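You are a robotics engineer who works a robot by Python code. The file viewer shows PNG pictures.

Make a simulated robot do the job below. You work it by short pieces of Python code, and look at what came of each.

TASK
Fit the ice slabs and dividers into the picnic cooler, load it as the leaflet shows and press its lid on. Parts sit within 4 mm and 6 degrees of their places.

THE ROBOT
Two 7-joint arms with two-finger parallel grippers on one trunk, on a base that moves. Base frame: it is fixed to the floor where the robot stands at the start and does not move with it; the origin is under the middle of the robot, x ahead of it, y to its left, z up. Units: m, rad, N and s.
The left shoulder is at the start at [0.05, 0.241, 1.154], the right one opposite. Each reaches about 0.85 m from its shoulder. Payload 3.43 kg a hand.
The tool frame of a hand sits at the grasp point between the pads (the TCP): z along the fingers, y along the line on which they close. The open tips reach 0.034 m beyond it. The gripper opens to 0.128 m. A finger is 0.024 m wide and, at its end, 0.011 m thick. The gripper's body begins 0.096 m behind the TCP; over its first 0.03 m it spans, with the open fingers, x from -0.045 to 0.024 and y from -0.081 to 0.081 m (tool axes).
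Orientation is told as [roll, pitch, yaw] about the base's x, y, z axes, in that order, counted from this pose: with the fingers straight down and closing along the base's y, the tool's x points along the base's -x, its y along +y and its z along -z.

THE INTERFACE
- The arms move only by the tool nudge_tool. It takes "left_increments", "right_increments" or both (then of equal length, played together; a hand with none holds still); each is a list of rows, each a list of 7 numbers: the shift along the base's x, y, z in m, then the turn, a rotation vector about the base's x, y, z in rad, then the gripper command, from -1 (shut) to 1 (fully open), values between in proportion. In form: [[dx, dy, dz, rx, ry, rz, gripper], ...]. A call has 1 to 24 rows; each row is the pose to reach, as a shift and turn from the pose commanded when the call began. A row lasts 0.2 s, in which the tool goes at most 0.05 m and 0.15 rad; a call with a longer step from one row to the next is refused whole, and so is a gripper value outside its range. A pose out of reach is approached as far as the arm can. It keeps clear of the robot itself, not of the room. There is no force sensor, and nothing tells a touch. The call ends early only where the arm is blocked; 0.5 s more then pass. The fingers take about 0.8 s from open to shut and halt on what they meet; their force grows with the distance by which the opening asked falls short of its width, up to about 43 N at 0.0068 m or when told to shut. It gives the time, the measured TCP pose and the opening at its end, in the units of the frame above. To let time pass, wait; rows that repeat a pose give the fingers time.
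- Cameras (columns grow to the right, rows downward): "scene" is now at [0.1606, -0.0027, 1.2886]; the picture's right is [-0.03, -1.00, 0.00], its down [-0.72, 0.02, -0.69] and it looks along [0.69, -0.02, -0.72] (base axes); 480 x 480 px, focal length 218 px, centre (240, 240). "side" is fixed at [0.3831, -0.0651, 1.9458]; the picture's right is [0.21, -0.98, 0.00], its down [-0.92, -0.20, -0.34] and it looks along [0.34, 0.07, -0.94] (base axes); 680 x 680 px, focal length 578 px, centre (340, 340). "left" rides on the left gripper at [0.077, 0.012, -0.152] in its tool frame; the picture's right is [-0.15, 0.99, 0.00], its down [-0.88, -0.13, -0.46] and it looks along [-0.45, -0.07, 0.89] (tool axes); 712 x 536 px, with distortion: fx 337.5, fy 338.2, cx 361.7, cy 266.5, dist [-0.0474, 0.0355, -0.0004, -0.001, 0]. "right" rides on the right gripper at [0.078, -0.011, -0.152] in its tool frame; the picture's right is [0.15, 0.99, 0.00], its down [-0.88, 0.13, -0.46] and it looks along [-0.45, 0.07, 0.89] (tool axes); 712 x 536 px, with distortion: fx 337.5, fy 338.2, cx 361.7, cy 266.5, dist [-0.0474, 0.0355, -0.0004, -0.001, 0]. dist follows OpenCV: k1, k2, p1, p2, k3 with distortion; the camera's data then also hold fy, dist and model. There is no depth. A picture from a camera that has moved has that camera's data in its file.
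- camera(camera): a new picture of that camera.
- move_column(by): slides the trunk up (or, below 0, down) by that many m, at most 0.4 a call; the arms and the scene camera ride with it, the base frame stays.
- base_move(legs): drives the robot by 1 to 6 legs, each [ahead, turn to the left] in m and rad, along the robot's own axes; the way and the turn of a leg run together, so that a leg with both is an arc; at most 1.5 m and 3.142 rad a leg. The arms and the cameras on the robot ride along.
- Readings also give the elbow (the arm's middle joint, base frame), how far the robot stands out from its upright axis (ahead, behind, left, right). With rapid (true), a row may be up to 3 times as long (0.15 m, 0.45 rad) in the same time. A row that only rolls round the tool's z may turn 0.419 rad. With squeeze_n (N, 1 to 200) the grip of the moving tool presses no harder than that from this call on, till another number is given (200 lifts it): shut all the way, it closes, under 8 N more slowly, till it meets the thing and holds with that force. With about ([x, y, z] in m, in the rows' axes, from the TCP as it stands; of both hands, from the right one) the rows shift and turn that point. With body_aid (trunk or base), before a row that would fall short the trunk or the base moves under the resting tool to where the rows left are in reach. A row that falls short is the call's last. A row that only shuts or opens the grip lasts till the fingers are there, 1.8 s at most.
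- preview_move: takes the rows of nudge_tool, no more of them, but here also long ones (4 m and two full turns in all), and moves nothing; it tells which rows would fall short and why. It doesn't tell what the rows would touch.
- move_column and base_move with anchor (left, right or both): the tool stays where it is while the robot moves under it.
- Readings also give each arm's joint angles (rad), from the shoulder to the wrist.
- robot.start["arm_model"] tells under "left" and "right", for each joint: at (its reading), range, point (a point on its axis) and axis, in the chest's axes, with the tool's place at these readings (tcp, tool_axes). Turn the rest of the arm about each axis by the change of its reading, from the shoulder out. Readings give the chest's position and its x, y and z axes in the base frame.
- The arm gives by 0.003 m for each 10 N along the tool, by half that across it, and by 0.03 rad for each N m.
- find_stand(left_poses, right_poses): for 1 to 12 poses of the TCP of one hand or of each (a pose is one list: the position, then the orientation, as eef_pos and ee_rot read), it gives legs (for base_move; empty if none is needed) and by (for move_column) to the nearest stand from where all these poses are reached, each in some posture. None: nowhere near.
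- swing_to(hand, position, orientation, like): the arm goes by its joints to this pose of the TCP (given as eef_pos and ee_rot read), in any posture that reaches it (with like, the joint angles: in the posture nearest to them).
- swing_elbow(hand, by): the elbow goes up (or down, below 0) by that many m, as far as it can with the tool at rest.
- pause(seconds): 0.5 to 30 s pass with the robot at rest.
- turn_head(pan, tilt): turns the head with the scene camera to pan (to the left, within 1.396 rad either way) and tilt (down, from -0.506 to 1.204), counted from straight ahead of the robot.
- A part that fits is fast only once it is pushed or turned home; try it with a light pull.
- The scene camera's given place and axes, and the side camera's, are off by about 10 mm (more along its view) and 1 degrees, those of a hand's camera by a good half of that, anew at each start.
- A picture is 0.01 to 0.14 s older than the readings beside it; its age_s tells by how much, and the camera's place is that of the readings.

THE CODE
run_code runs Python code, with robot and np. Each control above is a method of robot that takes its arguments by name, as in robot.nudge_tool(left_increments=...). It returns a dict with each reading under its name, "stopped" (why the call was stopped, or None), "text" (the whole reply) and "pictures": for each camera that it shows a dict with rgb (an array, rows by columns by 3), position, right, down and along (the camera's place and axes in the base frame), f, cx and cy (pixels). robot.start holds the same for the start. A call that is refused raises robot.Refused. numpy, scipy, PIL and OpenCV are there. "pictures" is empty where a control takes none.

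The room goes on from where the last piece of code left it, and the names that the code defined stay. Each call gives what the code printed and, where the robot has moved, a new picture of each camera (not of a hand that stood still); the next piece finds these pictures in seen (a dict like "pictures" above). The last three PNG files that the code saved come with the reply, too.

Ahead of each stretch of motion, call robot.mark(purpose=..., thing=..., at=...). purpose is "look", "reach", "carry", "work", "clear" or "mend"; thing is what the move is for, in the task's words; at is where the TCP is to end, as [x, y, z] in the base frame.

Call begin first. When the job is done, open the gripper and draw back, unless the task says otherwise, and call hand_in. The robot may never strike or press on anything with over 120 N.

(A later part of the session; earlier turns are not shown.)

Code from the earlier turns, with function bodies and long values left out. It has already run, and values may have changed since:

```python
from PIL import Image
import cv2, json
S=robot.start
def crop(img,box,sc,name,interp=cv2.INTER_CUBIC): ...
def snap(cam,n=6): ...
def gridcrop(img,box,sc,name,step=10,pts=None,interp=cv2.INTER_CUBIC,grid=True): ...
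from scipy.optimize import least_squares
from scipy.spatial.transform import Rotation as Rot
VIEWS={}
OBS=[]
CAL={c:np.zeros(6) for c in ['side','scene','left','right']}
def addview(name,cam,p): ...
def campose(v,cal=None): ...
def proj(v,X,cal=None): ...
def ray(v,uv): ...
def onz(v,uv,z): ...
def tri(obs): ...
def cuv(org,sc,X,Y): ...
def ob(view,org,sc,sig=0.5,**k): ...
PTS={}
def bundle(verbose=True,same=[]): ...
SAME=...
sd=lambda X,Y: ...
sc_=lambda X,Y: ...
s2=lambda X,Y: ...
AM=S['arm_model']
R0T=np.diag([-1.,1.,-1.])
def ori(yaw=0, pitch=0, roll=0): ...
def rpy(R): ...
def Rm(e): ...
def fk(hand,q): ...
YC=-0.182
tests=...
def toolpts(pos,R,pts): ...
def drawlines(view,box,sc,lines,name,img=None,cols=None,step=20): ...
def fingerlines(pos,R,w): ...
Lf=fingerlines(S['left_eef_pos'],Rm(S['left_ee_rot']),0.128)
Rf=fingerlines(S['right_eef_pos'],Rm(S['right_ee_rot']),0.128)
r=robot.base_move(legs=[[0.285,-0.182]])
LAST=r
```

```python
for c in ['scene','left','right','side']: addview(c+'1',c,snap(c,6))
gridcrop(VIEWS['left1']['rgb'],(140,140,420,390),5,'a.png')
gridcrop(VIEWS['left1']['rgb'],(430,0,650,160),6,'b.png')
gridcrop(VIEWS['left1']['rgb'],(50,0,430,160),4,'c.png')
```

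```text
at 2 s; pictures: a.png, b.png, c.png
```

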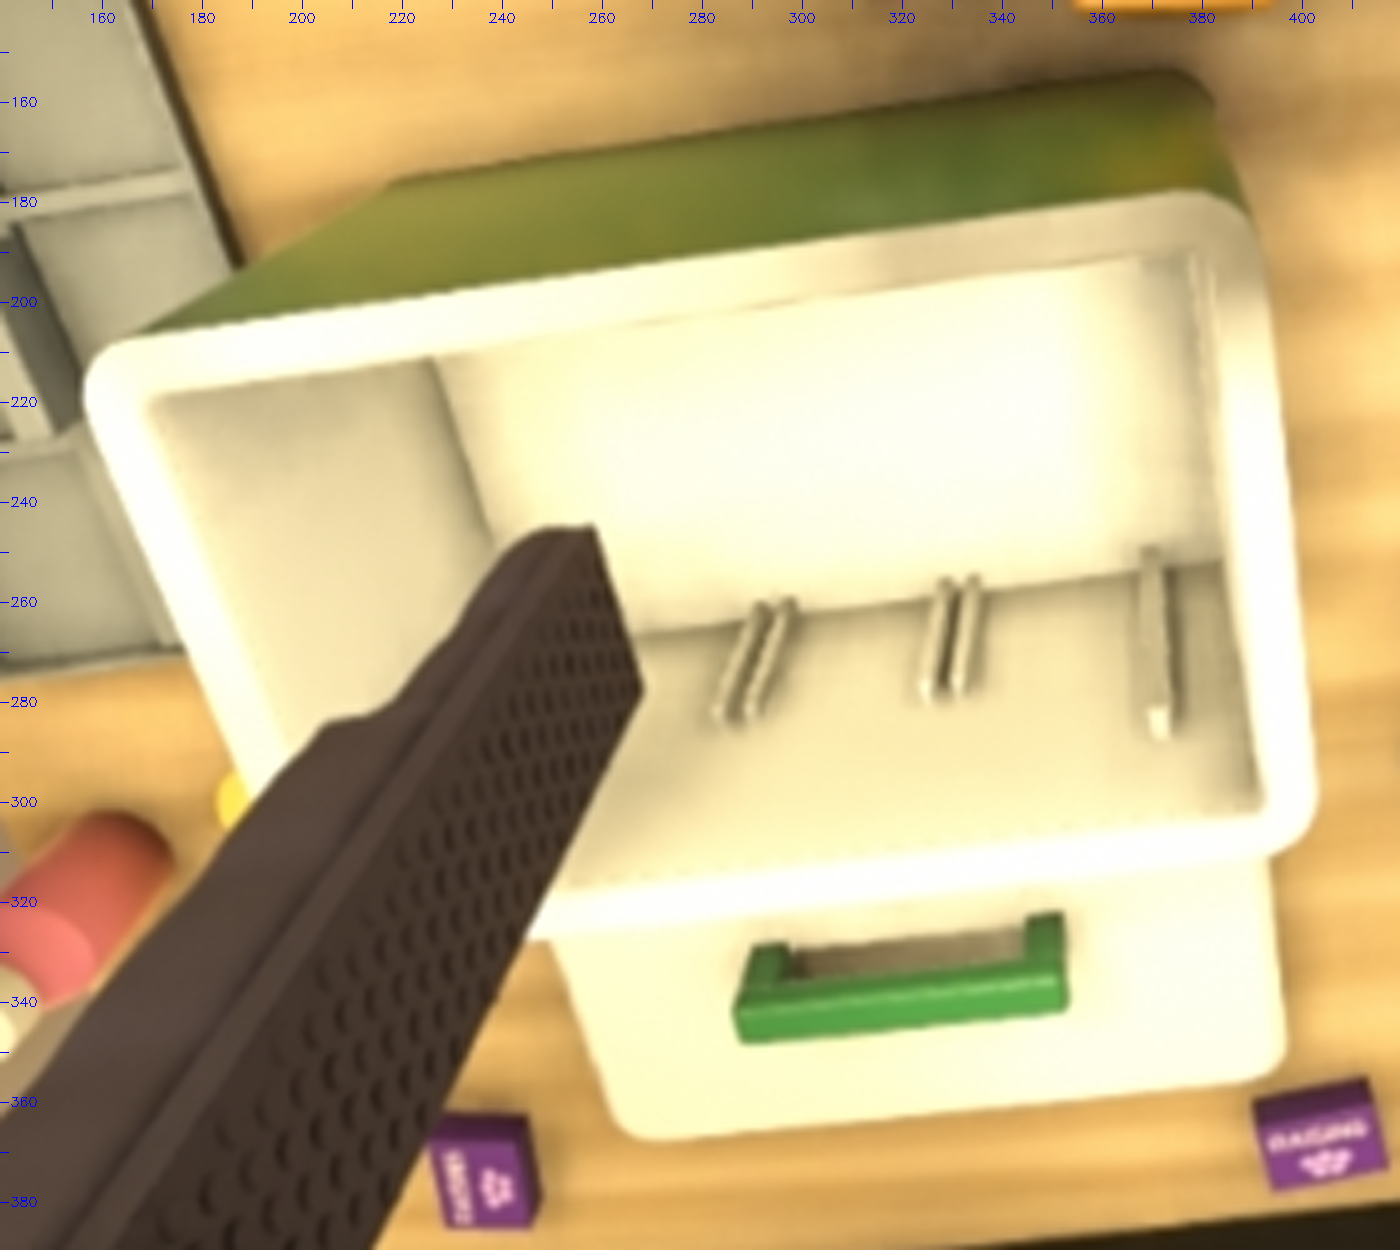

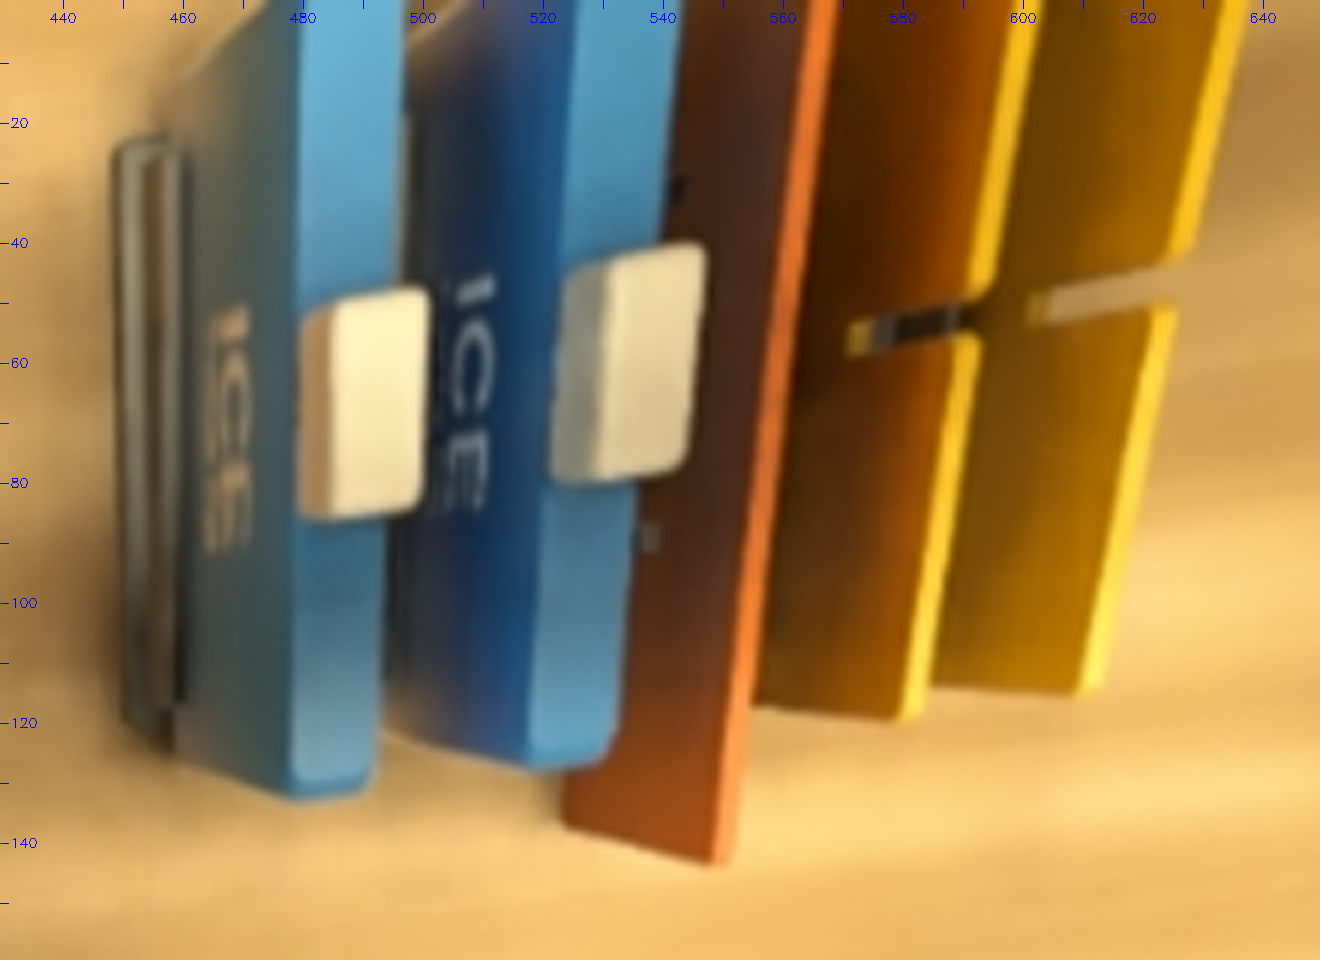

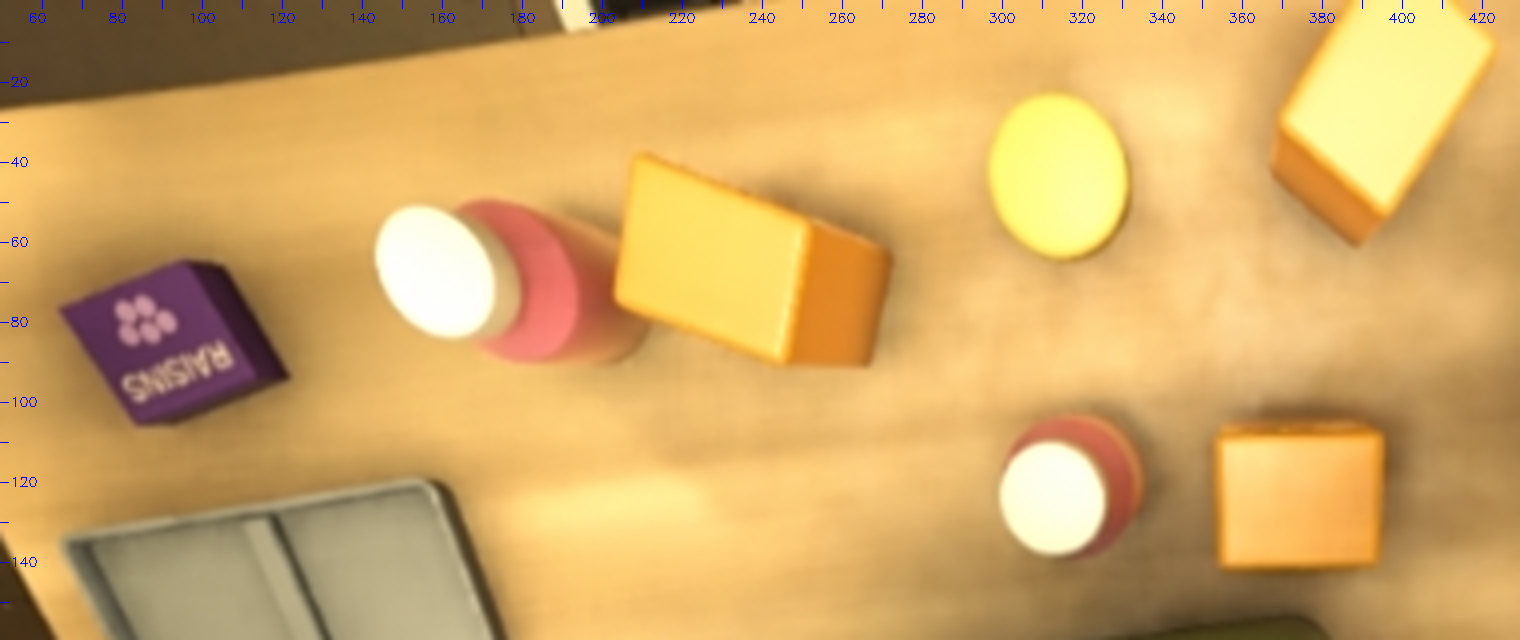

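```python
gridcrop(VIEWS['scene1']['rgb'],(150,190,370,350),6,'a.png')
gridcrop(VIEWS['scene1']['rgb'],(0,270,300,400),5,'b.png')
gridcrop(VIEWS['right1']['rgb'],(270,60,712,430),3,'c.png')
```

```text
at 2 s; pictures: a.png, b.png, c.png
```

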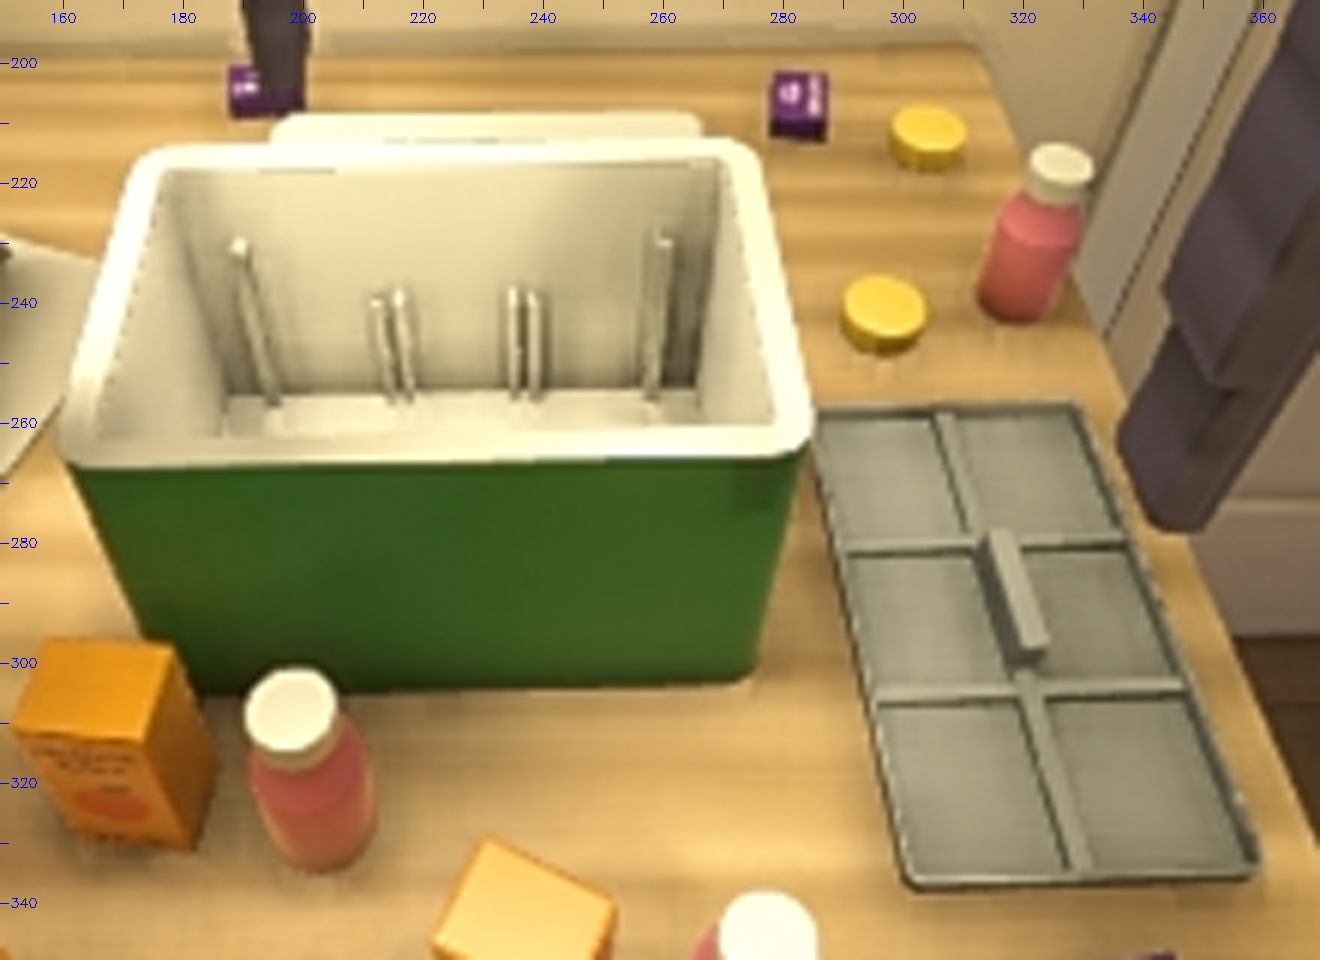

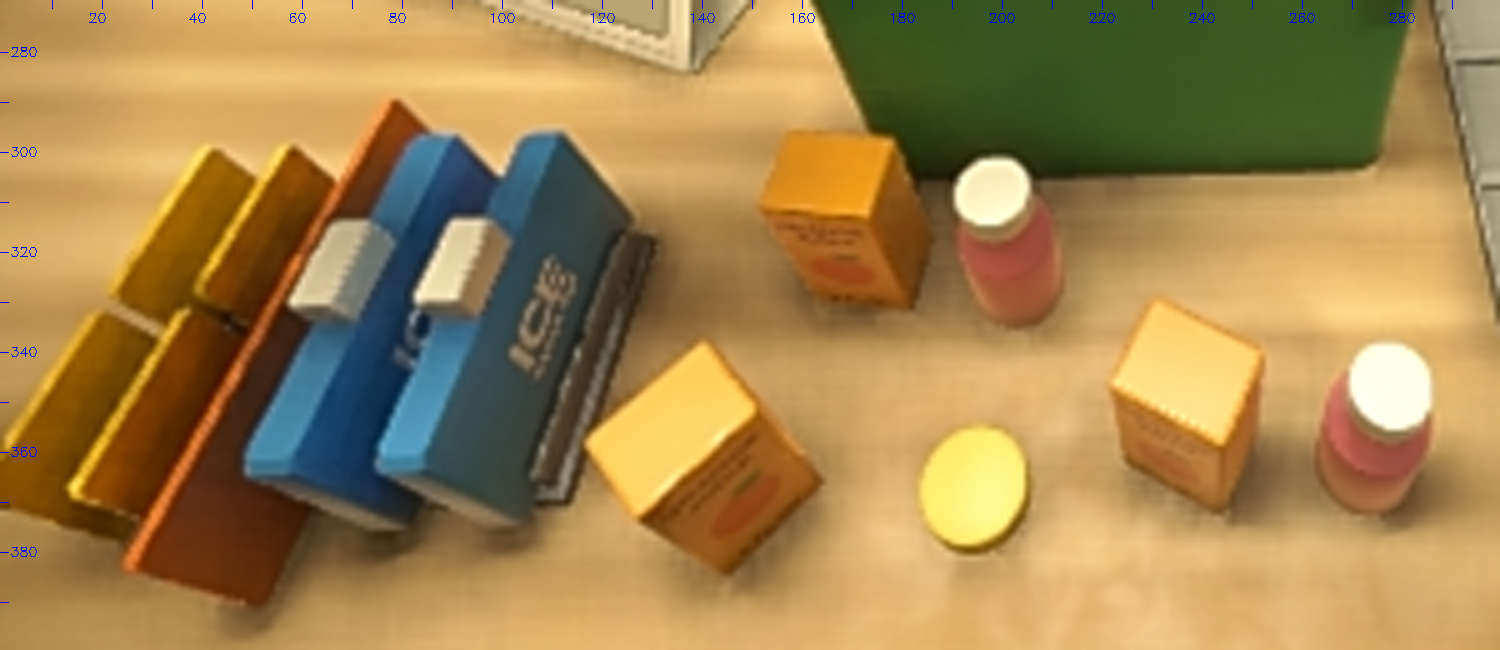

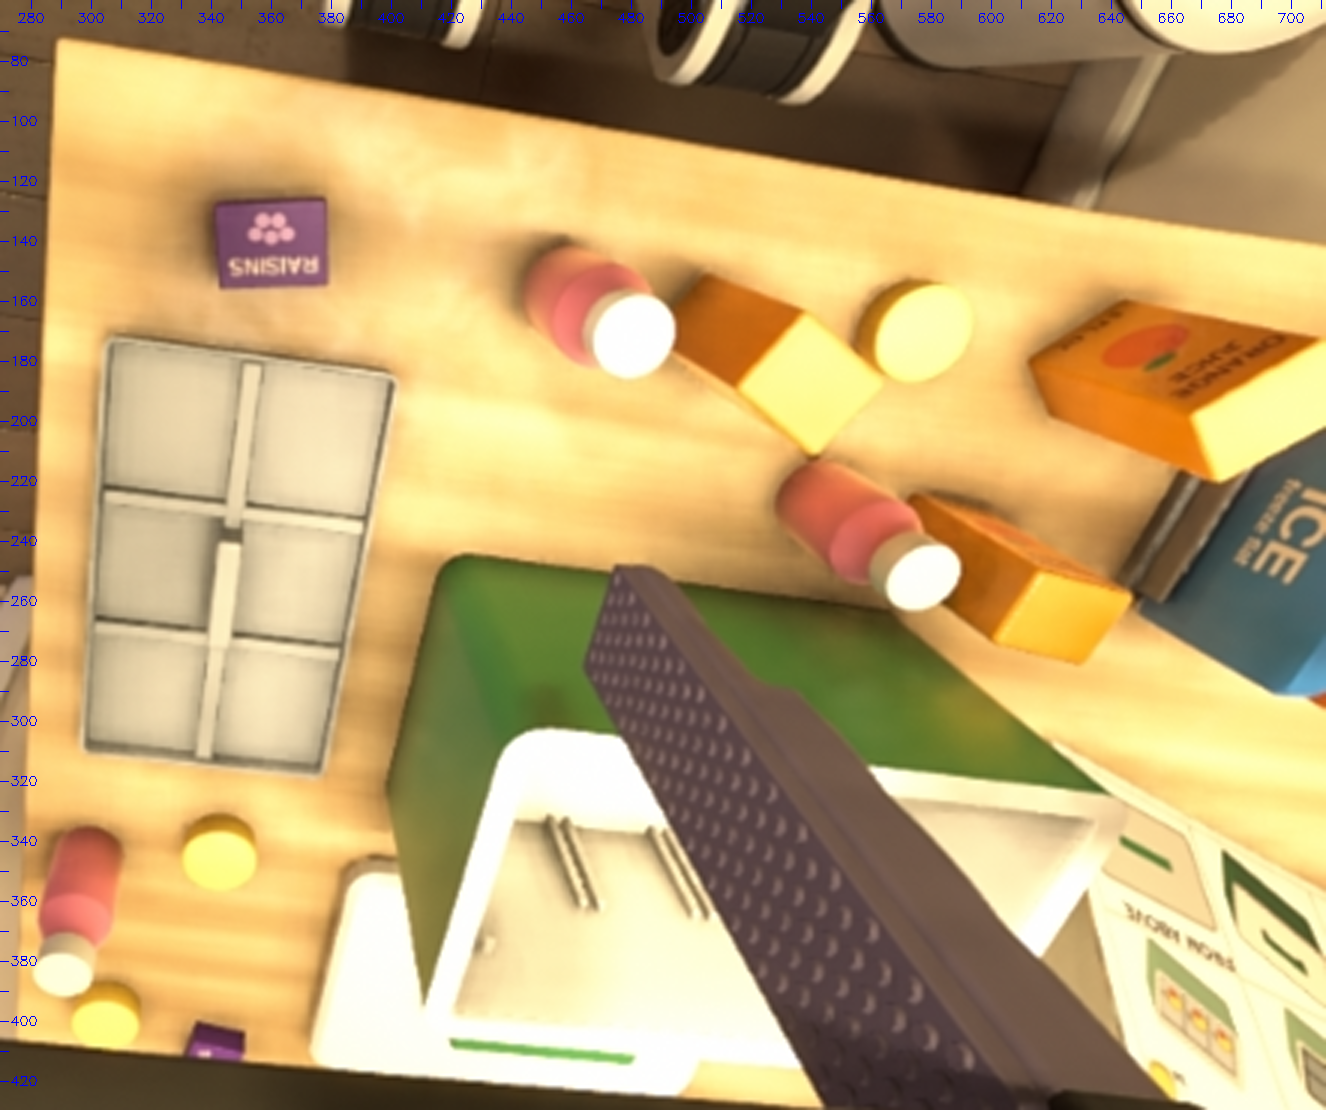

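```python
ob('left1',(140,140),5,ribL=(1160,720),rb1=(957,685),rb2=(929,690),rb3=(748,708),rb4=(720,711),inFR=(148,398),inBL=(1266,810),flBL=(1222,562),r2a=(1273,1193),r2b=(1389,1169),hd1=(1068,1010),hd2=(742,1044))
ob('left1',(430,0),6,capA=(378,403),capB=(650,360),Lfar=(718,866),s1far=(909,720),s2far=(1087,696))
ob('left1',(50,0),4,b1=(1053,498),b2=(436,271),ch1=(1058,176),c1b=(1280,122),c1c=(1386,217),c1d=(1497,46),c2a=(1384,431),c2b=(1217,434),c2c=(1220,569),c2d=(1381,567),c3a=(808,220),c3b=(635,153),c3c=(613,301),c3d=(787,364),r1a=(179,261),r1b=(58,309),r1c=(135,425),r1d=(259,381),trA=(432,478),trD=(59,539))
ob('left1',(0,0),1,sig=0.8,b3=(133.5,345),leafBR=(461,186))
ob('scene1',(150,190),6,ribL=(239,246),ribR=(664,237),rb1=(377,300),rb2=(400,293),rb3=(513,292),rb4=(534,295),b3=(1061,164),ch2=(884,305),ch3=(928,128),trA=(907,882),trD=(1263,868),trC=(1077,402),flBL=(229,396),flBR=(696,388),inBL=(167,170),inBR=(721,163),inFR=(778,425),inFL=(92,433))
ob('scene1',(0,270),5,capA=(452,261),capB=(332,262),Lfar=(395,100),Lnear=(128,569),s1far=(291,147),s2far=(208,148),s1near=(75,492),Lnearb=(260,606),leafBR=(694,72),c1a=(640,519),c1b=(759,410),c1c=(705,340),c1d=(585,445),c1ab=(727,575),c2a=(761,207),c2b=(869,216),c2c=(893,137),c2d=(788,131),c2bb=(910,310),c3a=(1110,382),c3b=(1222,446),c3c=(1264,355),c3d=(1158,299),c3bb=(1222,513),b1=(992,190),b2=(1391,386),ch1=(974,484))
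ob('right1',(270,60),3,tabFR=(57,38),r1a=(326,200),r1b=(216,204),r1c=(220,289),r1d=(328,285),b2=(633,335),b1=(923,575),ch1=(922,335),c3a=(885,381),c3b=(805,310),c3c=(737,384),c3d=(816,457),c2b=(1034,569),c2c=(992,639),c2d=(1083,664),c2a=(1132,596),c1b=(1190,417),c1c=(1216,481),trA=(398,374),trD=(106,336),trB=(324,775),trC=(81,749),ch2=(219,859),b3=(63,974),ch3=(106,1020),rb4=(579,906),rb3=(596,907),rb2=(692,915),rb1=(707,915),ribR=(483,945),c1ab=(1127,299))
ob('side0',(305,220),6,rb1=(500,543),rb2=(526,549),rb3=(668,602),rb4=(692,613),inFL=(123,720),inBL=(288,350),inBR=(968,603),inFR=(822,1002),flBL=(283,528),flBR=(882,757))
ob('side0',(350,190),5,r2a=(157,70),r2b=(254,93))
OBS[:]=[o for o in OBS if not (o[0]=='left1' and o[1] in('r2a','r2b'))]
ob('left1',(140,140),5,r2b=(1273,1193),r2a=(1389,1169))
SAME+= [['rb1','rb2','rb3','rb4'],['ribL','ribR'],['inFL','inBL','inBR','inFR'],['r1a','r1b','r1c','r1d','r2a','r2b']]
bundle(same=SAME)
```

```text
side [ 8.  -0.7  2.3 -0.9 -2.   3.9]
scene [ 0.4 -8.8 -5.   3.  -4.4  4.6]
left [-0.1 -0.5 -5.8  0.2  6.1  0.6]
right [ 2.  -1.9  5.6 -2.7  3.1 13.8]
Lfar [0.7656 0.2386 0.8782] []
Lnear [0.5921 0.2723 0.8789] [('side0', [-0.4, 1.1]), ('left0', [0.1, 0.8])]
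Lnearb [0.5927 0.2721 0.8118] []
b1 [ 0.6557 -0.0173  0.8956] [('right1', [-0.1, 0.9])]
b2 [ 0.5537 -0.1473  0.8954] []
b3 [ 0.8536 -0.395   0.8957] [('side0', [0.2, -0.9]), ('left1', [0.8, -0.5])]
c1a [0.5673 0.1047 0.8942] []
c1ab [0.568  0.1056 0.8021] [('right1', [-0.8, 0.2])]
c1b [0.5933 0.0691 0.8941] [('side0', [0.7, 0.3])]
c1c [0.6206 0.0886 0.8942] []
c1d [0.5948 0.1245 0.8941] [('left1', [0.1, -0.9])]
c2a [0.6688 0.0734 0.8943] []
c2b [0.6553 0.0305 0.8942] [('right1', [1.1, 0.5])]
c2bb [0.6564 0.0326 0.8019] []
c2c [0.688  0.0203 0.8946] [('right1', [-0.5, 1.2])]
c2d [0.7015 0.0634 0.8944] [('scene0', [-0.7, -0.2])]
c3a [ 0.5745 -0.0514  0.8946] [('scene1', [-0.0, 0.9])]
c3b [ 0.5478 -0.0858  0.8944] []
c3bb [ 0.5489 -0.0861  0.8019] []
c3c [ 0.5738 -0.1068  0.8945] [('left1', [0.7, -0.6])]
c3d [ 0.6019 -0.0719  0.8944] [('side0', [-0.2, -1.0]), ('scene1', [-0.9, -0.4]), ('right1', [-0.5, -0.8])]
capA [0.6631 0.1753 0.9101] []
capB [0.6711 0.2184 0.9108] []
ch1 [0.5752 0.0073 0.8181] []
ch2 [ 0.8508 -0.3202  0.8181] []
ch3 [ 0.9772 -0.3996  0.8181] [('side0', [-1.1, 0.3])]
flBL [0.8651 0.0062 0.817 ] []
flBR [ 0.8257 -0.2135  0.8112] []
inBL [0.8669 0.0071 0.9557] []
inBR [ 0.8248 -0.2134  0.9556] []
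inFL [0.7346 0.0323 0.9557] []
inFR [ 0.6906 -0.1891  0.9556] []
leafBR [0.8063 0.1418 0.8015] [('left1', [-1.1, 0.5])]
r1a [ 0.5098 -0.2529  0.8191] [('side0', [-0.2, -1.2]), ('left0', [-1.4, 0.4]), ('right0', [-0.2, 0.9]), ('left1', [1.2, -1.0]), ('right1', [-0.3, -0.8])]
r1b [ 0.5098 -0.2977  0.8192] [('left0', [-0.8, -0.0])]
r1c [ 0.5432 -0.2982  0.8194] []
r1d [ 0.5438 -0.2532  0.8191] [('side0', [-0.2, -1.1])]
r2a [ 1.1288 -0.0073  0.8192] []
r2b [ 1.126  -0.0526  0.8193] []
rb1 [ 0.8467 -0.0702  0.883 ] []
rb2 [ 0.846  -0.0785  0.883 ] [('scene1', [-0.1, 1.0])]
rb3 [ 0.8362 -0.1283  0.8832] [('scene1', [0.3, 0.8])]
rb4 [ 0.8345 -0.1368  0.8831] [('left1', [0.3, 0.7])]
ribL [ 0.8574 -0.0151  0.9177] [('side0', [-0.1, 1.0])]
ribR [ 0.8228 -0.1915  0.9177] [('side0', [0.3, -1.2])]
s1far [0.7499 0.2757 0.8786] []
s1near [0.62   0.2985 0.882 ] []
s2far [0.7566 0.3091 0.8784] [('left1', [0.8, -0.2])]
s2near [0.6269 0.3322 0.8792] []
tabFL [0.6295 0.6015 0.8018] [('side0', [-0.2, 1.2]), ('scene0', [-0.8, -0.5]), ('left0', [-0.3, 0.7])]
tabFR [ 0.4473 -0.3566  0.8017] [('side0', [-1.0, 1.2])]
trA [ 0.5849 -0.2217  0.8127] [('scene0', [0.7, -0.9])]
trB [ 0.7997 -0.2607  0.8129] [('right1', [-0.7, -0.1])]
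trC [ 0.7767 -0.3882  0.8129] []
trD [ 0.5623 -0.3494  0.8131] [('left1', [1.0, 0.1])]
at 2 s; pictures: none, as the robot has not moved
```

```python
def tile(ims,name,cols=2):
    h=max(i.shape[0] for i in ims); w=max(i.shape[1] for i in ims); rows=(len(ims)+cols-1)//cols
    o=np.zeros((rows*h,cols*w,3),np.uint8)
    for k,i in enumerate(ims): o[(k//cols)*h:(k//cols)*h+i.shape[0],(k%cols)*w:(k%cols)*w+i.shape[1]]=i
    Image.fromarray(o).save(name)
def gam(im,g=0.6): return (255*(im/255.)**g).astype(np.uint8)
tile([gridcrop(gam(VIEWS['left1']['rgb']),(210,230,280,300),9,None),gridcrop(gam(VIEWS['left1']['rgb']),(460,200,530,270),9,None),
gridcrop(gam(VIEWS['right1']['rgb']),(195,205,265,275),9,None),gridcrop(gam(VIEWS['right1']['rgb']),(455,235,525,305),9,None)],'a.png')
gridcrop(np.ascontiguousarray(VIEWS['left1']['rgb'][::-1,::-1]),(0,150,260,360),5,'b.png',grid=False)
gridcrop(VIEWS['scene1']['rgb'],(0,135,160,290),8,'c.png',grid=False)
```

```text
at 2 s; pictures: a.png, b.png, c.png
```

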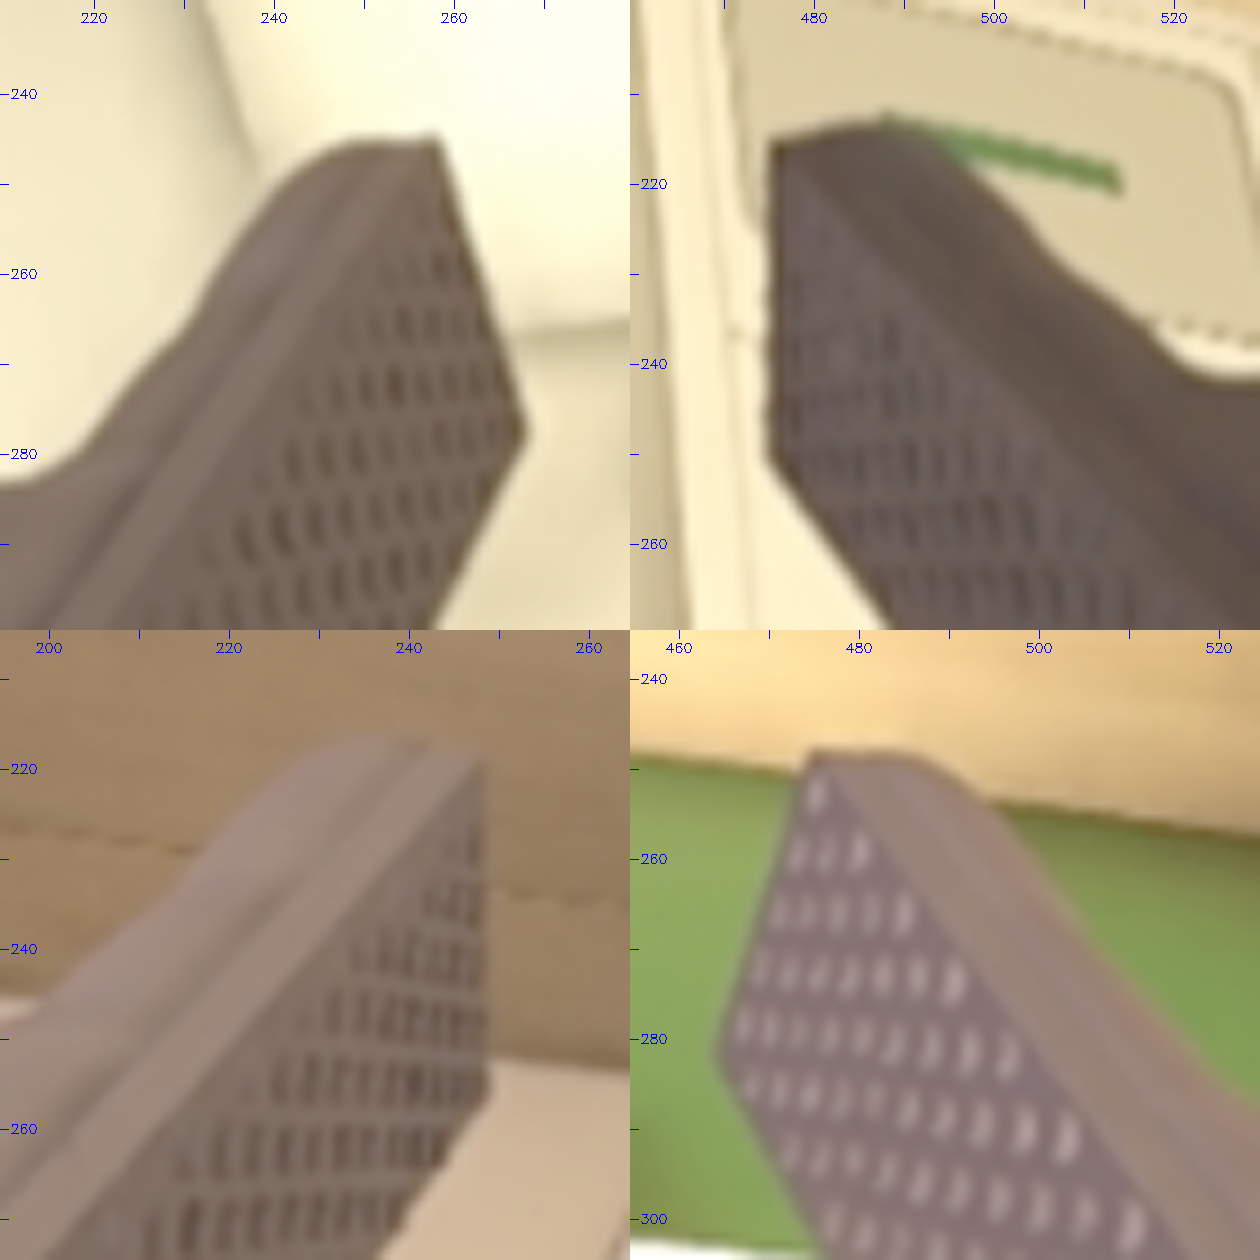

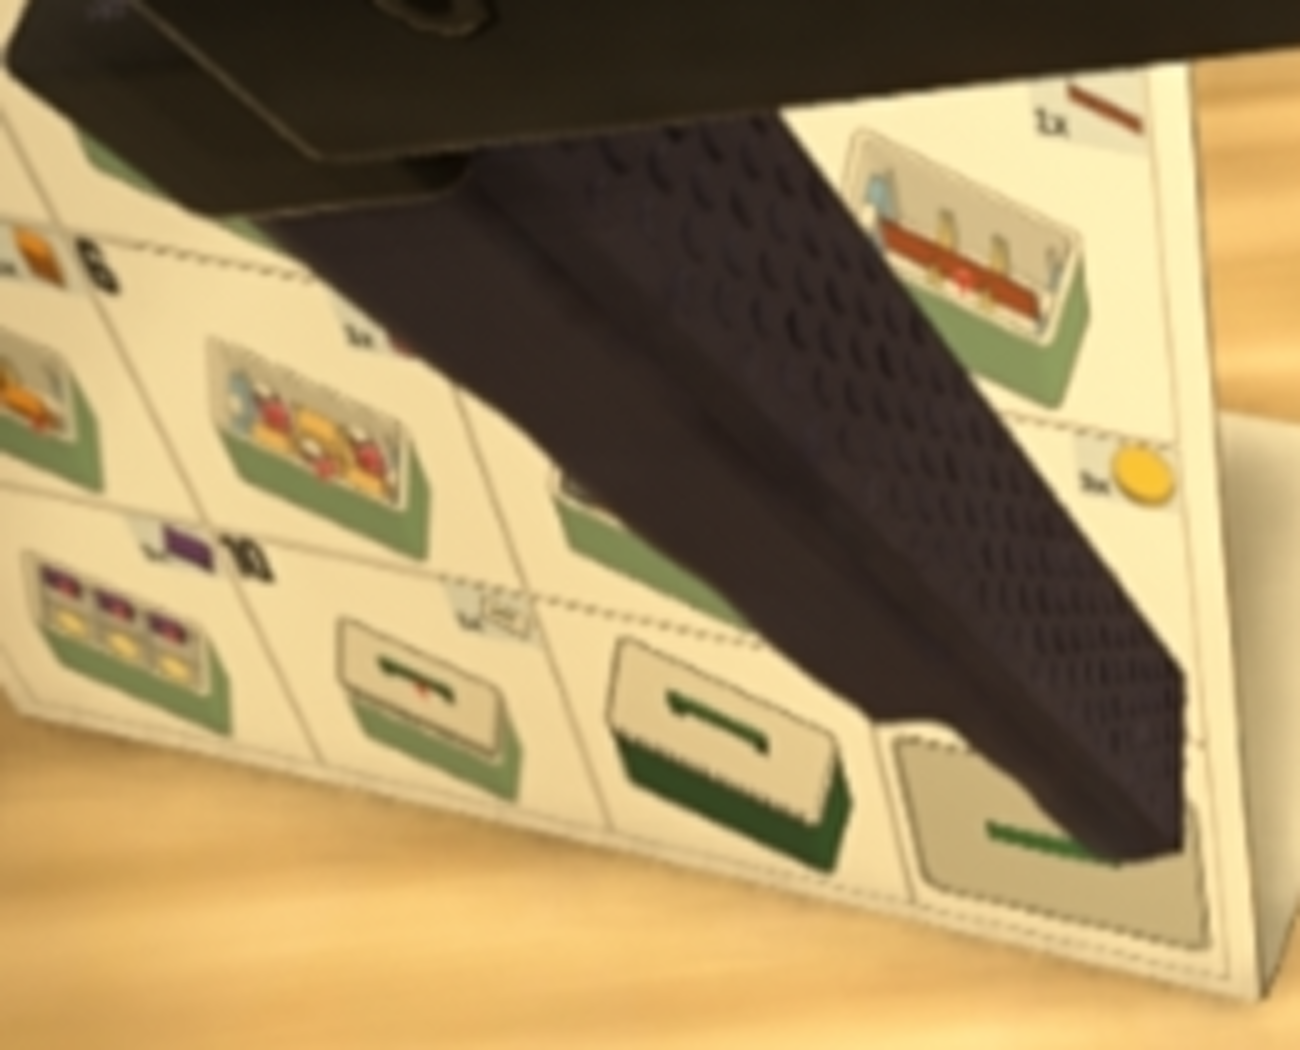

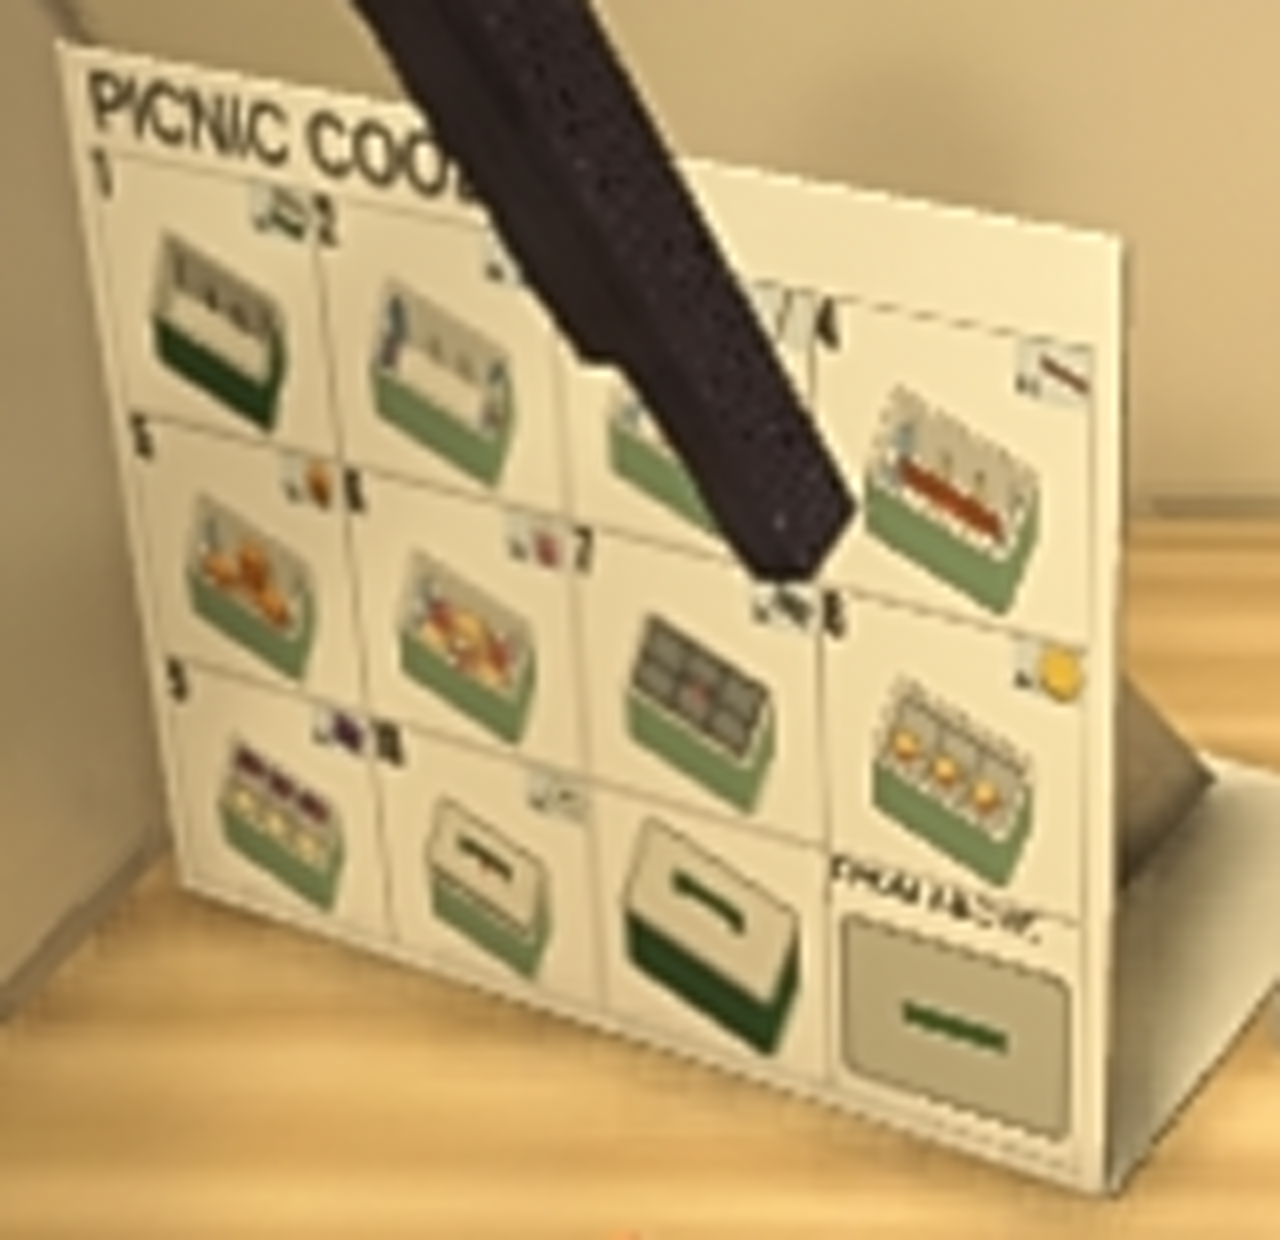

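```python
NOM={}
for h in ('left','right'):
    o=[];Rs=[]
    for rd,vn in ((S,h+'0'),(LAST,h+'1')):
        R=Rm(rd[h+'_ee_rot']); p=np.array(rd[h+'_eef_pos']); v=VIEWS[vn]
        o.append(R.T@(v['position']-p)); Rs.append(R.T@v['R0']); v['tcp']=p; v['Rt']=R
    print(h,o,Rot.from_matrix(Rs[0].T@Rs[1]).as_rotvec())
    NOM[h]=(np.mean(o,0),Rot.from_matrix(Rs).mean().as_matrix())
TOOLV={h:dict(VIEWS[h+'0'],position=NOM[h][0],R0=NOM[h][1]) for h in NOM}
# fingertip corners: (hand, sx, sy, opening, uv)
TIPS=[('left',1,-1,0.128,cuv((210,230),9,440,133)),('left',-1,-1,0.128,cuv((210,230),9,531,437)),
('left',1,1,0.128,cuv((460,200),9,769-630,140)),('left',-1,1,0.128,cuv((460,200),9,766-630,458)),
('right',1,-1,0.1283,cuv((195,205),9,486,752-630)),('right',-1,-1,0.1283,cuv((195,205),9,491,1097-630)),
('right',1,1,0.1283,cuv((455,235),9,809-630,748-630)),('right',-1,1,0.1283,cuv((455,235),9,714-630,1058-630))]
FING=np.array([0.011,0.034,0.0,0.0])
def campose(v,cal=None):
    e=(cal or CAL)[v['cam']]
    p,R=v['position']+v['R0']@e[:3], v['R0']@Rot.from_rotvec(e[3:6]).as_matrix()
    d=v.get('d')
    if d is not None:
        Q=Rot.from_rotvec(d[3:]).as_matrix(); c=v.get('tcp',v['position'])
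        p=c+d[:3]+Q@(p-c); R=Q@R
    return p,R
DIST=[]
def bundle(verbose=True,same=None,show=None):
    global FING
    same=SAME if same is None else same
    names=sorted({o[1] for o in OBS if sum(q[1]==o[1] for q in OBS)>1})
    X0=[tri([(o[0],o[2]) for o in OBS if o[1]==n]) for n in names]
    cams=list(CAL); idx={n:i for i,n in enumerate(names)}
    byv={}
    for o in OBS:
        if o[1] in idx: byv.setdefault(o[0],[]).append(o)
    vs=[v for v in byv if VIEWS[v]['cam']!='side']
    pre={v:([idx[o[1]] for o in os],np.array([o[2] for o in os]),np.array([o[3] for o in os])[:,None]) for v,os in byv.items()}
    pr={'side':[.008,.008,.012,.013,.013,.013],'scene':[.008,.008,.012,.013,.013,.013],'left':[.004,.004,.005,.007,.007,.007],'right':[.004,.004,.005,.007,.007,.007]}
    n0=28+6*len(vs)
    def res(x):
        cal={c:x[6*i:6*i+6] for i,c in enumerate(cams)}; F=x[24:28]; X=x[n0:].reshape(-1,3); r=[]
        for i,v in enumerate(vs):
            d=x[28+6*i:34+6*i]; VIEWS[v]['d']=d; r.append(d/np.array([.0005]*3+[.001]*3))
        for v,(ii,uv,sg) in pre.items():
            e=((proj(v,X[ii],cal)-uv)/sg).ravel(); r.append(np.sign(e)*np.sqrt(2*2.25*(np.sqrt(1+e*e/2.25)-1)))
        for c in cams: r.append(cal[c]/np.array(pr[c]))
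        r.append((F-np.array([0.011,0.034,0,0]))/np.array([.001,.0007,.0004,.0003]))
        for h,sx,sy,w,uv in TIPS: r.append((proj(TOOLV[h],[sx*F[0]+F[3],sy*(w/2+F[2]),F[1]],cal)-uv)/0.4)
        for g in same:
            z=X[[idx[n] for n in g if n in idx],2]
            if len(z): r.append((z-z.mean())/0.0004)
        return np.concatenate(r)
    s=least_squares(res,np.concatenate([CAL[c] for c in cams]+[FING]+[VIEWS[v].get('d',np.zeros(6)) for v in vs]+X0),x_scale=0.01,max_nfev=25)
    res(s.x); FING=s.x[24:28].copy()
    cov=np.linalg.pinv(s.jac.T@s.jac); sdv=np.sqrt(np.diag(cov))
    for i,c in enumerate(cams): CAL[c]=s.x[6*i:6*i+6].copy()
    for n in names: PTS[n]=s.x[n0:].reshape(-1,3)[idx[n]].copy()
    print('cost',2*s.cost,len(s.fun)-len(s.x),'fing',FING*1000)
    for i,c in enumerate(cams): print(c,np.round(CAL[c]*1000,1),'+-',np.round(sdv[6*i:6*i+6]*1000,1))
    if verbose:
        for v in vs: print(v,np.round(VIEWS[v]['d']*1000,1))
        print([np.round(proj(TOOLV[h],[sx*FING[0]+FING[3],sy*(w/2+FING[2]),FING[1]])-uv,1).tolist() for h,sx,sy,w,uv in TIPS])
        for n in names:
            bad=[(o[0],np.round(proj(o[0],PTS[n])-o[2],1).tolist()) for o in OBS if o[1]==n and np.abs(proj(o[0],PTS[n])-o[2]).max()>1.0]
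            if show is None or bad or any(n.startswith(q) for q in show): print(n,np.round(PTS[n],4),np.round(sdv[n0+3*idx[n]:n0+3*idx[n]+3]*1000,1),bad)
bundle()
```

```text
left [array([ 0.0785,  0.0104, -0.1512]), array([ 0.0768,  0.0115, -0.1513])] [ 0.0003 -0.0027 -0.0012]
right [array([ 0.0784, -0.0118, -0.1514]), array([ 0.0786, -0.011 , -0.1505])] [-0.0022  0.0015 -0.    ]
cost 243.95996516327833 390 fing [11.5163 33.806   0.0814 -0.0402]
side [ 7.4  0.3  7.3 -4.9  0.9  0.7] +- [2.8 3.2 1.9 3.  2.6 1.4]
scene [ 3.  -5.6 -3.1  0.4 -2.3  1.6] +- [1.1 1.4 1.4 2.2 2.  1.6]
left [-4.  -3.2 -1.7  3.   5.1 -2.3] +- [0.4 0.6 1.3 1.9 1.8 1.2]
right [-0.8 -5.6  6.7 -0.8  1.5 11.1] +- [0.4 0.6 1.3 2.  1.8 1.2]
scene0 [-0.   0.   0.2  0.2 -0.2  0.2]
left0 [-0.1 -0.1  0.4 -0.8  0.4 -0.6]
right0 [-0.1  0.3 -0.2  0.3  0.3  0.1]
left1 [-0.4  0.1 -0.2  0.9 -0.5  0.6]
scene1 [ 0.  -0.1 -0.2 -0.1  0.3 -0.2]
right1 [ 0.6 -0.2 -0.1 -0.2 -0.4 -0.6]
[[0.1, 0.2], [0.2, -0.1], [-0.2, -0.4], [-0.1, 0.4], [-0.1, 0.4], [-0.2, -0.3], [0.3, -0.2], [-0.1, -0.1]]
Lfar [0.7612 0.2344 0.8739] [1.2 1.  2. ] []
Lnear [0.5884 0.2676 0.8748] [1.2 1.2 2.3] []
Lnearb [0.5886 0.2669 0.8084] [1.3 1.2 2.5] []
b1 [ 0.6523 -0.0209  0.8917] [0.9 0.6 1.5] []
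b2 [ 0.551  -0.1508  0.8916] [0.8 0.5 1.5] []
b3 [ 0.8512 -0.3982  0.8918] [1.4 1.1 1.5] []
c1a [0.564  0.1006 0.8905] [0.9 0.7 1.5] []
c1ab [0.5642 0.1011 0.799 ] [1.  0.8 1.7] []
c1b [0.59   0.0651 0.8903] [0.8 0.6 1.5] []
c1c [0.6172 0.0847 0.8904] [0.9 0.6 1.5] []
c1d [0.5914 0.1203 0.8903] [0.9 0.6 1.5] []
c2a [0.6653 0.0695 0.8905] [0.9 0.6 1.5] []
c2b [0.6519 0.0266 0.8904] [0.9 0.6 1.5] [('right1', [1.1, 0.4])]
c2bb [0.6525 0.0285 0.7988] [1.2 0.9 1.8] []
c2c [0.6845 0.0167 0.8908] [0.9 0.6 1.5] [('right1', [-0.4, 1.0])]
c2d [0.6979 0.0596 0.8906] [0.9 0.6 1.5] []
c3a [ 0.5715 -0.0549  0.8908] [0.8 0.5 1.4] []
c3b [ 0.5449 -0.0894  0.8906] [0.8 0.5 1.4] []
c3bb [ 0.5456 -0.09    0.7989] [1.1 0.8 1.8] []
c3c [ 0.5709 -0.1103  0.8907] [0.8 0.5 1.4] []
c3d [ 0.5988 -0.0754  0.8907] [0.8 0.5 1.4] [('side0', [-0.2, -1.0])]
capA [0.6593 0.1711 0.9062] [0.9 0.7 1.8] []
capB [0.6672 0.2141 0.9068] [1.  0.8 1.8] []
ch1 [0.5719 0.0034 0.8145] [0.9 0.6 1.6] []
ch2 [ 0.848  -0.3237  0.8145] [1.6 1.  1.7] []
ch3 [ 0.9743 -0.403   0.8145] [2.  1.3 1.7] []
flBL [0.8618 0.0028 0.8112] [2.4 0.9 4.4] []
flBR [ 0.8227 -0.217   0.8066] [2.9 1.5 5.4] []
inBL [0.863  0.0041 0.9514] [1.4 0.7 1.8] []
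inBR [ 0.8219 -0.2162  0.9513] [1.5 1.  1.9] []
inFL [0.7312 0.029  0.9514] [1.4 0.9 1.9] []
inFR [ 0.688  -0.1922  0.9513] [0.9 0.9 1.8] []
leafBR [0.8018 0.1376 0.7973] [1.7 1.  2.6] [('left1', [-1.4, 0.5])]
r1a [ 0.5072 -0.2569  0.8153] [0.9 0.7 1.6] [('side0', [-0.2, -1.1]), ('left0', [-1.1, 0.1]), ('left1', [1.1, -0.9])]
r1b [ 0.5073 -0.3017  0.8153] [0.9 0.7 1.6] []
r1c [ 0.5407 -0.3022  0.8155] [0.9 0.7 1.6] []
r1d [ 0.5411 -0.257   0.8153] [0.9 0.7 1.6] [('side0', [-0.3, -1.0])]
r2a [ 1.1231 -0.0099  0.8153] [2.2 1.2 1.7] []
r2b [ 1.1206 -0.055   0.8153] [2.2 1.2 1.7] []
rb1 [ 0.8434 -0.0733  0.8786] [1.2 0.8 1.7] []
rb2 [ 0.8427 -0.0817  0.8786] [1.2 0.7 1.7] []
rb3 [ 0.8332 -0.1315  0.8788] [1.2 0.8 1.7] []
rb4 [ 0.8315 -0.1399  0.8787] [1.2 0.8 1.7] [('left1', [0.1, 1.0])]
ribL [ 0.8535 -0.0182  0.9136] [1.5 0.7 2. ] [('side0', [-0.1, 1.0])]
ribR [ 0.82   -0.1946  0.9136] [1.7 0.8 2. ] [('side0', [0.5, -1.3])]
s1far [0.7454 0.2713 0.8745] [1.2 1.1 2. ] []
s1near [0.6161 0.2935 0.8782] [1.3 1.2 2.2] []
s2far [0.752  0.3044 0.8741] [1.2 1.2 2. ] []
s2near [0.6226 0.3273 0.8752] [1.6 1.7 3.1] []
tabFL [0.624  0.5938 0.7988] [1.8 2.2 1.8] [('side0', [-0.1, 1.2])]
tabFR [ 0.4445 -0.3607  0.7987] [0.9 0.9 1.8] [('side0', [-0.9, 1.5])]
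trA [ 0.582  -0.2254  0.8089] [0.9 0.7 1.7] []
trB [ 0.7968 -0.2642  0.8091] [1.4 1.  1.7] []
trC [ 0.7743 -0.3919  0.8092] [1.4 1.  1.7] []
trD [ 0.5598 -0.3534  0.8093] [0.9 0.8 1.7] []
at 2 s; pictures: none, as the robot has not moved
```

```python
r=robot.camera(camera='left'); print(r.keys()); print(r['text'])
print({k:v for k,v in r['pictures']['left'].items() if k!='rgb'})
for vn in ('left0','left1','right0','right1'):
    v=VIEWS[vn]; print(vn,v['position'],v['right'],v['down'],v['along'])
print({k:v for k,v in LAST['pictures']['left'].items() if k!='rgb'} if 'left' in LAST['pictures'] else LAST['pictures'].keys())
print({k:v for k,v in seen['left'].items() if k!='rgb'})
print(LAST['left_eef_pos'],LAST['left_ee_rot'],LAST['left_joint angles'])
for h in ('left','right'):
    p,R,_,_=fk(h,LAST[h+'_joint angles']); C=np.array(LAST['chest axes']).T
    print(C@p+LAST['chest position'],LAST[h+'_eef_pos'],rpy(C@R),LAST[h+'_ee_rot'])
```

```text
dict_keys(['stopped', 'text', 'taken', 'pictures'])
taken
{'position': array([0.647 , 0.0403, 1.2906]), 'right': array([ 0.3233,  0.9463, -0.0015]), 'down': array([ 0.842 , -0.2869,  0.457 ]), 'along': array([ 0.432 , -0.149 , -0.8895]), 'f': 337.5, 'cx': 361.7, 'cy': 266.5, 'fy': 338.2, 'dist': array([-0.0474,  0.0355, -0.0004, -0.001 ,  0.    ]), 'model': 'radial', 'age_s': 0.023}
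left0 [0.3471 0.1299 1.2901] [0.1455 0.9894 0.0003] [ 0.8802 -0.1296  0.4565] [ 0.4516 -0.0662 -0.8897]
left1 [0.647  0.0403 1.2906] [ 0.3233  0.9463 -0.0015] [ 0.842  -0.2869  0.457 ] [ 0.432  -0.149  -0.8895]
right0 [ 0.2334 -0.2155  1.2668] [-0.1476  0.9891  0.0012] [0.8803 0.1308 0.456 ] [ 0.4508  0.0683 -0.89  ]
right1 [ 0.4727 -0.2781  1.2662] [0.0332 0.9994 0.0008] [ 0.8895 -0.0299  0.4559] [ 0.4557 -0.0143 -0.8901]
dict_keys([])
{'position': array([0.647 , 0.0403, 1.2906]), 'right': array([ 0.3233,  0.9463, -0.0015]), 'down': array([ 0.842 , -0.2869,  0.457 ]), 'along': array([ 0.432 , -0.149 , -0.8895]), 'f': 337.5, 'cx': 361.7, 'cy': 266.5, 'fy': 338.2, 'dist': array([-0.0474,  0.0355, -0.0004, -0.001 ,  0.    ]), 'model': 'radial', 'age_s': 0.023}
[0.7205, 0.0152, 1.1393] [0.0, 0.0, -0.18] [1.925, 0.496, -1.325, 1.611, -1.218, 1.955, -1.918]
[0.7211 0.0154 1.14  ] [0.7205, 0.0152, 1.1393] [-0.0009 -0.0004 -0.1818] [0.0, 0.0, -0.18]
[ 0.553  -0.2809  1.1164] [0.5518, -0.2814, 1.1156] [ 0.001  -0.0008 -0.1822] [0.0, 0.001, -0.181]
at 2 s; pictures: none, as the robot has not moved
```

```python
BRl=PTS['leafBR']
TRl=tri([('side0',cuv((140,70),5,957,708)),('scene0',cuv((100,90),4,450,108)),('scene1',cuv((0,135),8,1122,235))])
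BLl=tri([('side0',cuv((140,70),5,72,685)),('scene0',cuv((100,90),4,72,355)),('scene1',cuv((0,135),8,181,887))])
TLl=tri([('side0',cuv((140,70),5,168,60)),('scene1',cuv((0,135),8,53,38))])
print(BRl,TRl,BLl,TLl)
def leafimg(vn,x0,x1,y0,y1,W):
    H_=int(W*(y1-y0)/(x1-x0)*np.linalg.norm(TRl-BRl)/np.linalg.norm(BLl-BRl))
    a,b=np.meshgrid(np.linspace(x0,x1,W),np.linspace(y0,y1,H_)); a=a[...,None]; b=b[...,None]
    X=(TLl*(1-a)+TRl*a)*(1-b)+(BLl*(1-a)+BRl*a)*b
    uv=proj(vn,X).astype(np.float32)
    return cv2.remap(VIEWS[vn]['rgb'],uv[...,0],uv[...,1],cv2.INTER_LANCZOS4)
tile([leafimg(v,0,0.52,0.38,1.0,700) for v in ('left1','side0','scene1','scene0')],'a.png')
```

```text
[0.8018 0.1376 0.7973] [0.9269 0.0599 1.0636] [1.016  0.4966 0.8009] [1.1445 0.4183 1.0628]
at 2 s; pictures: a.png
```

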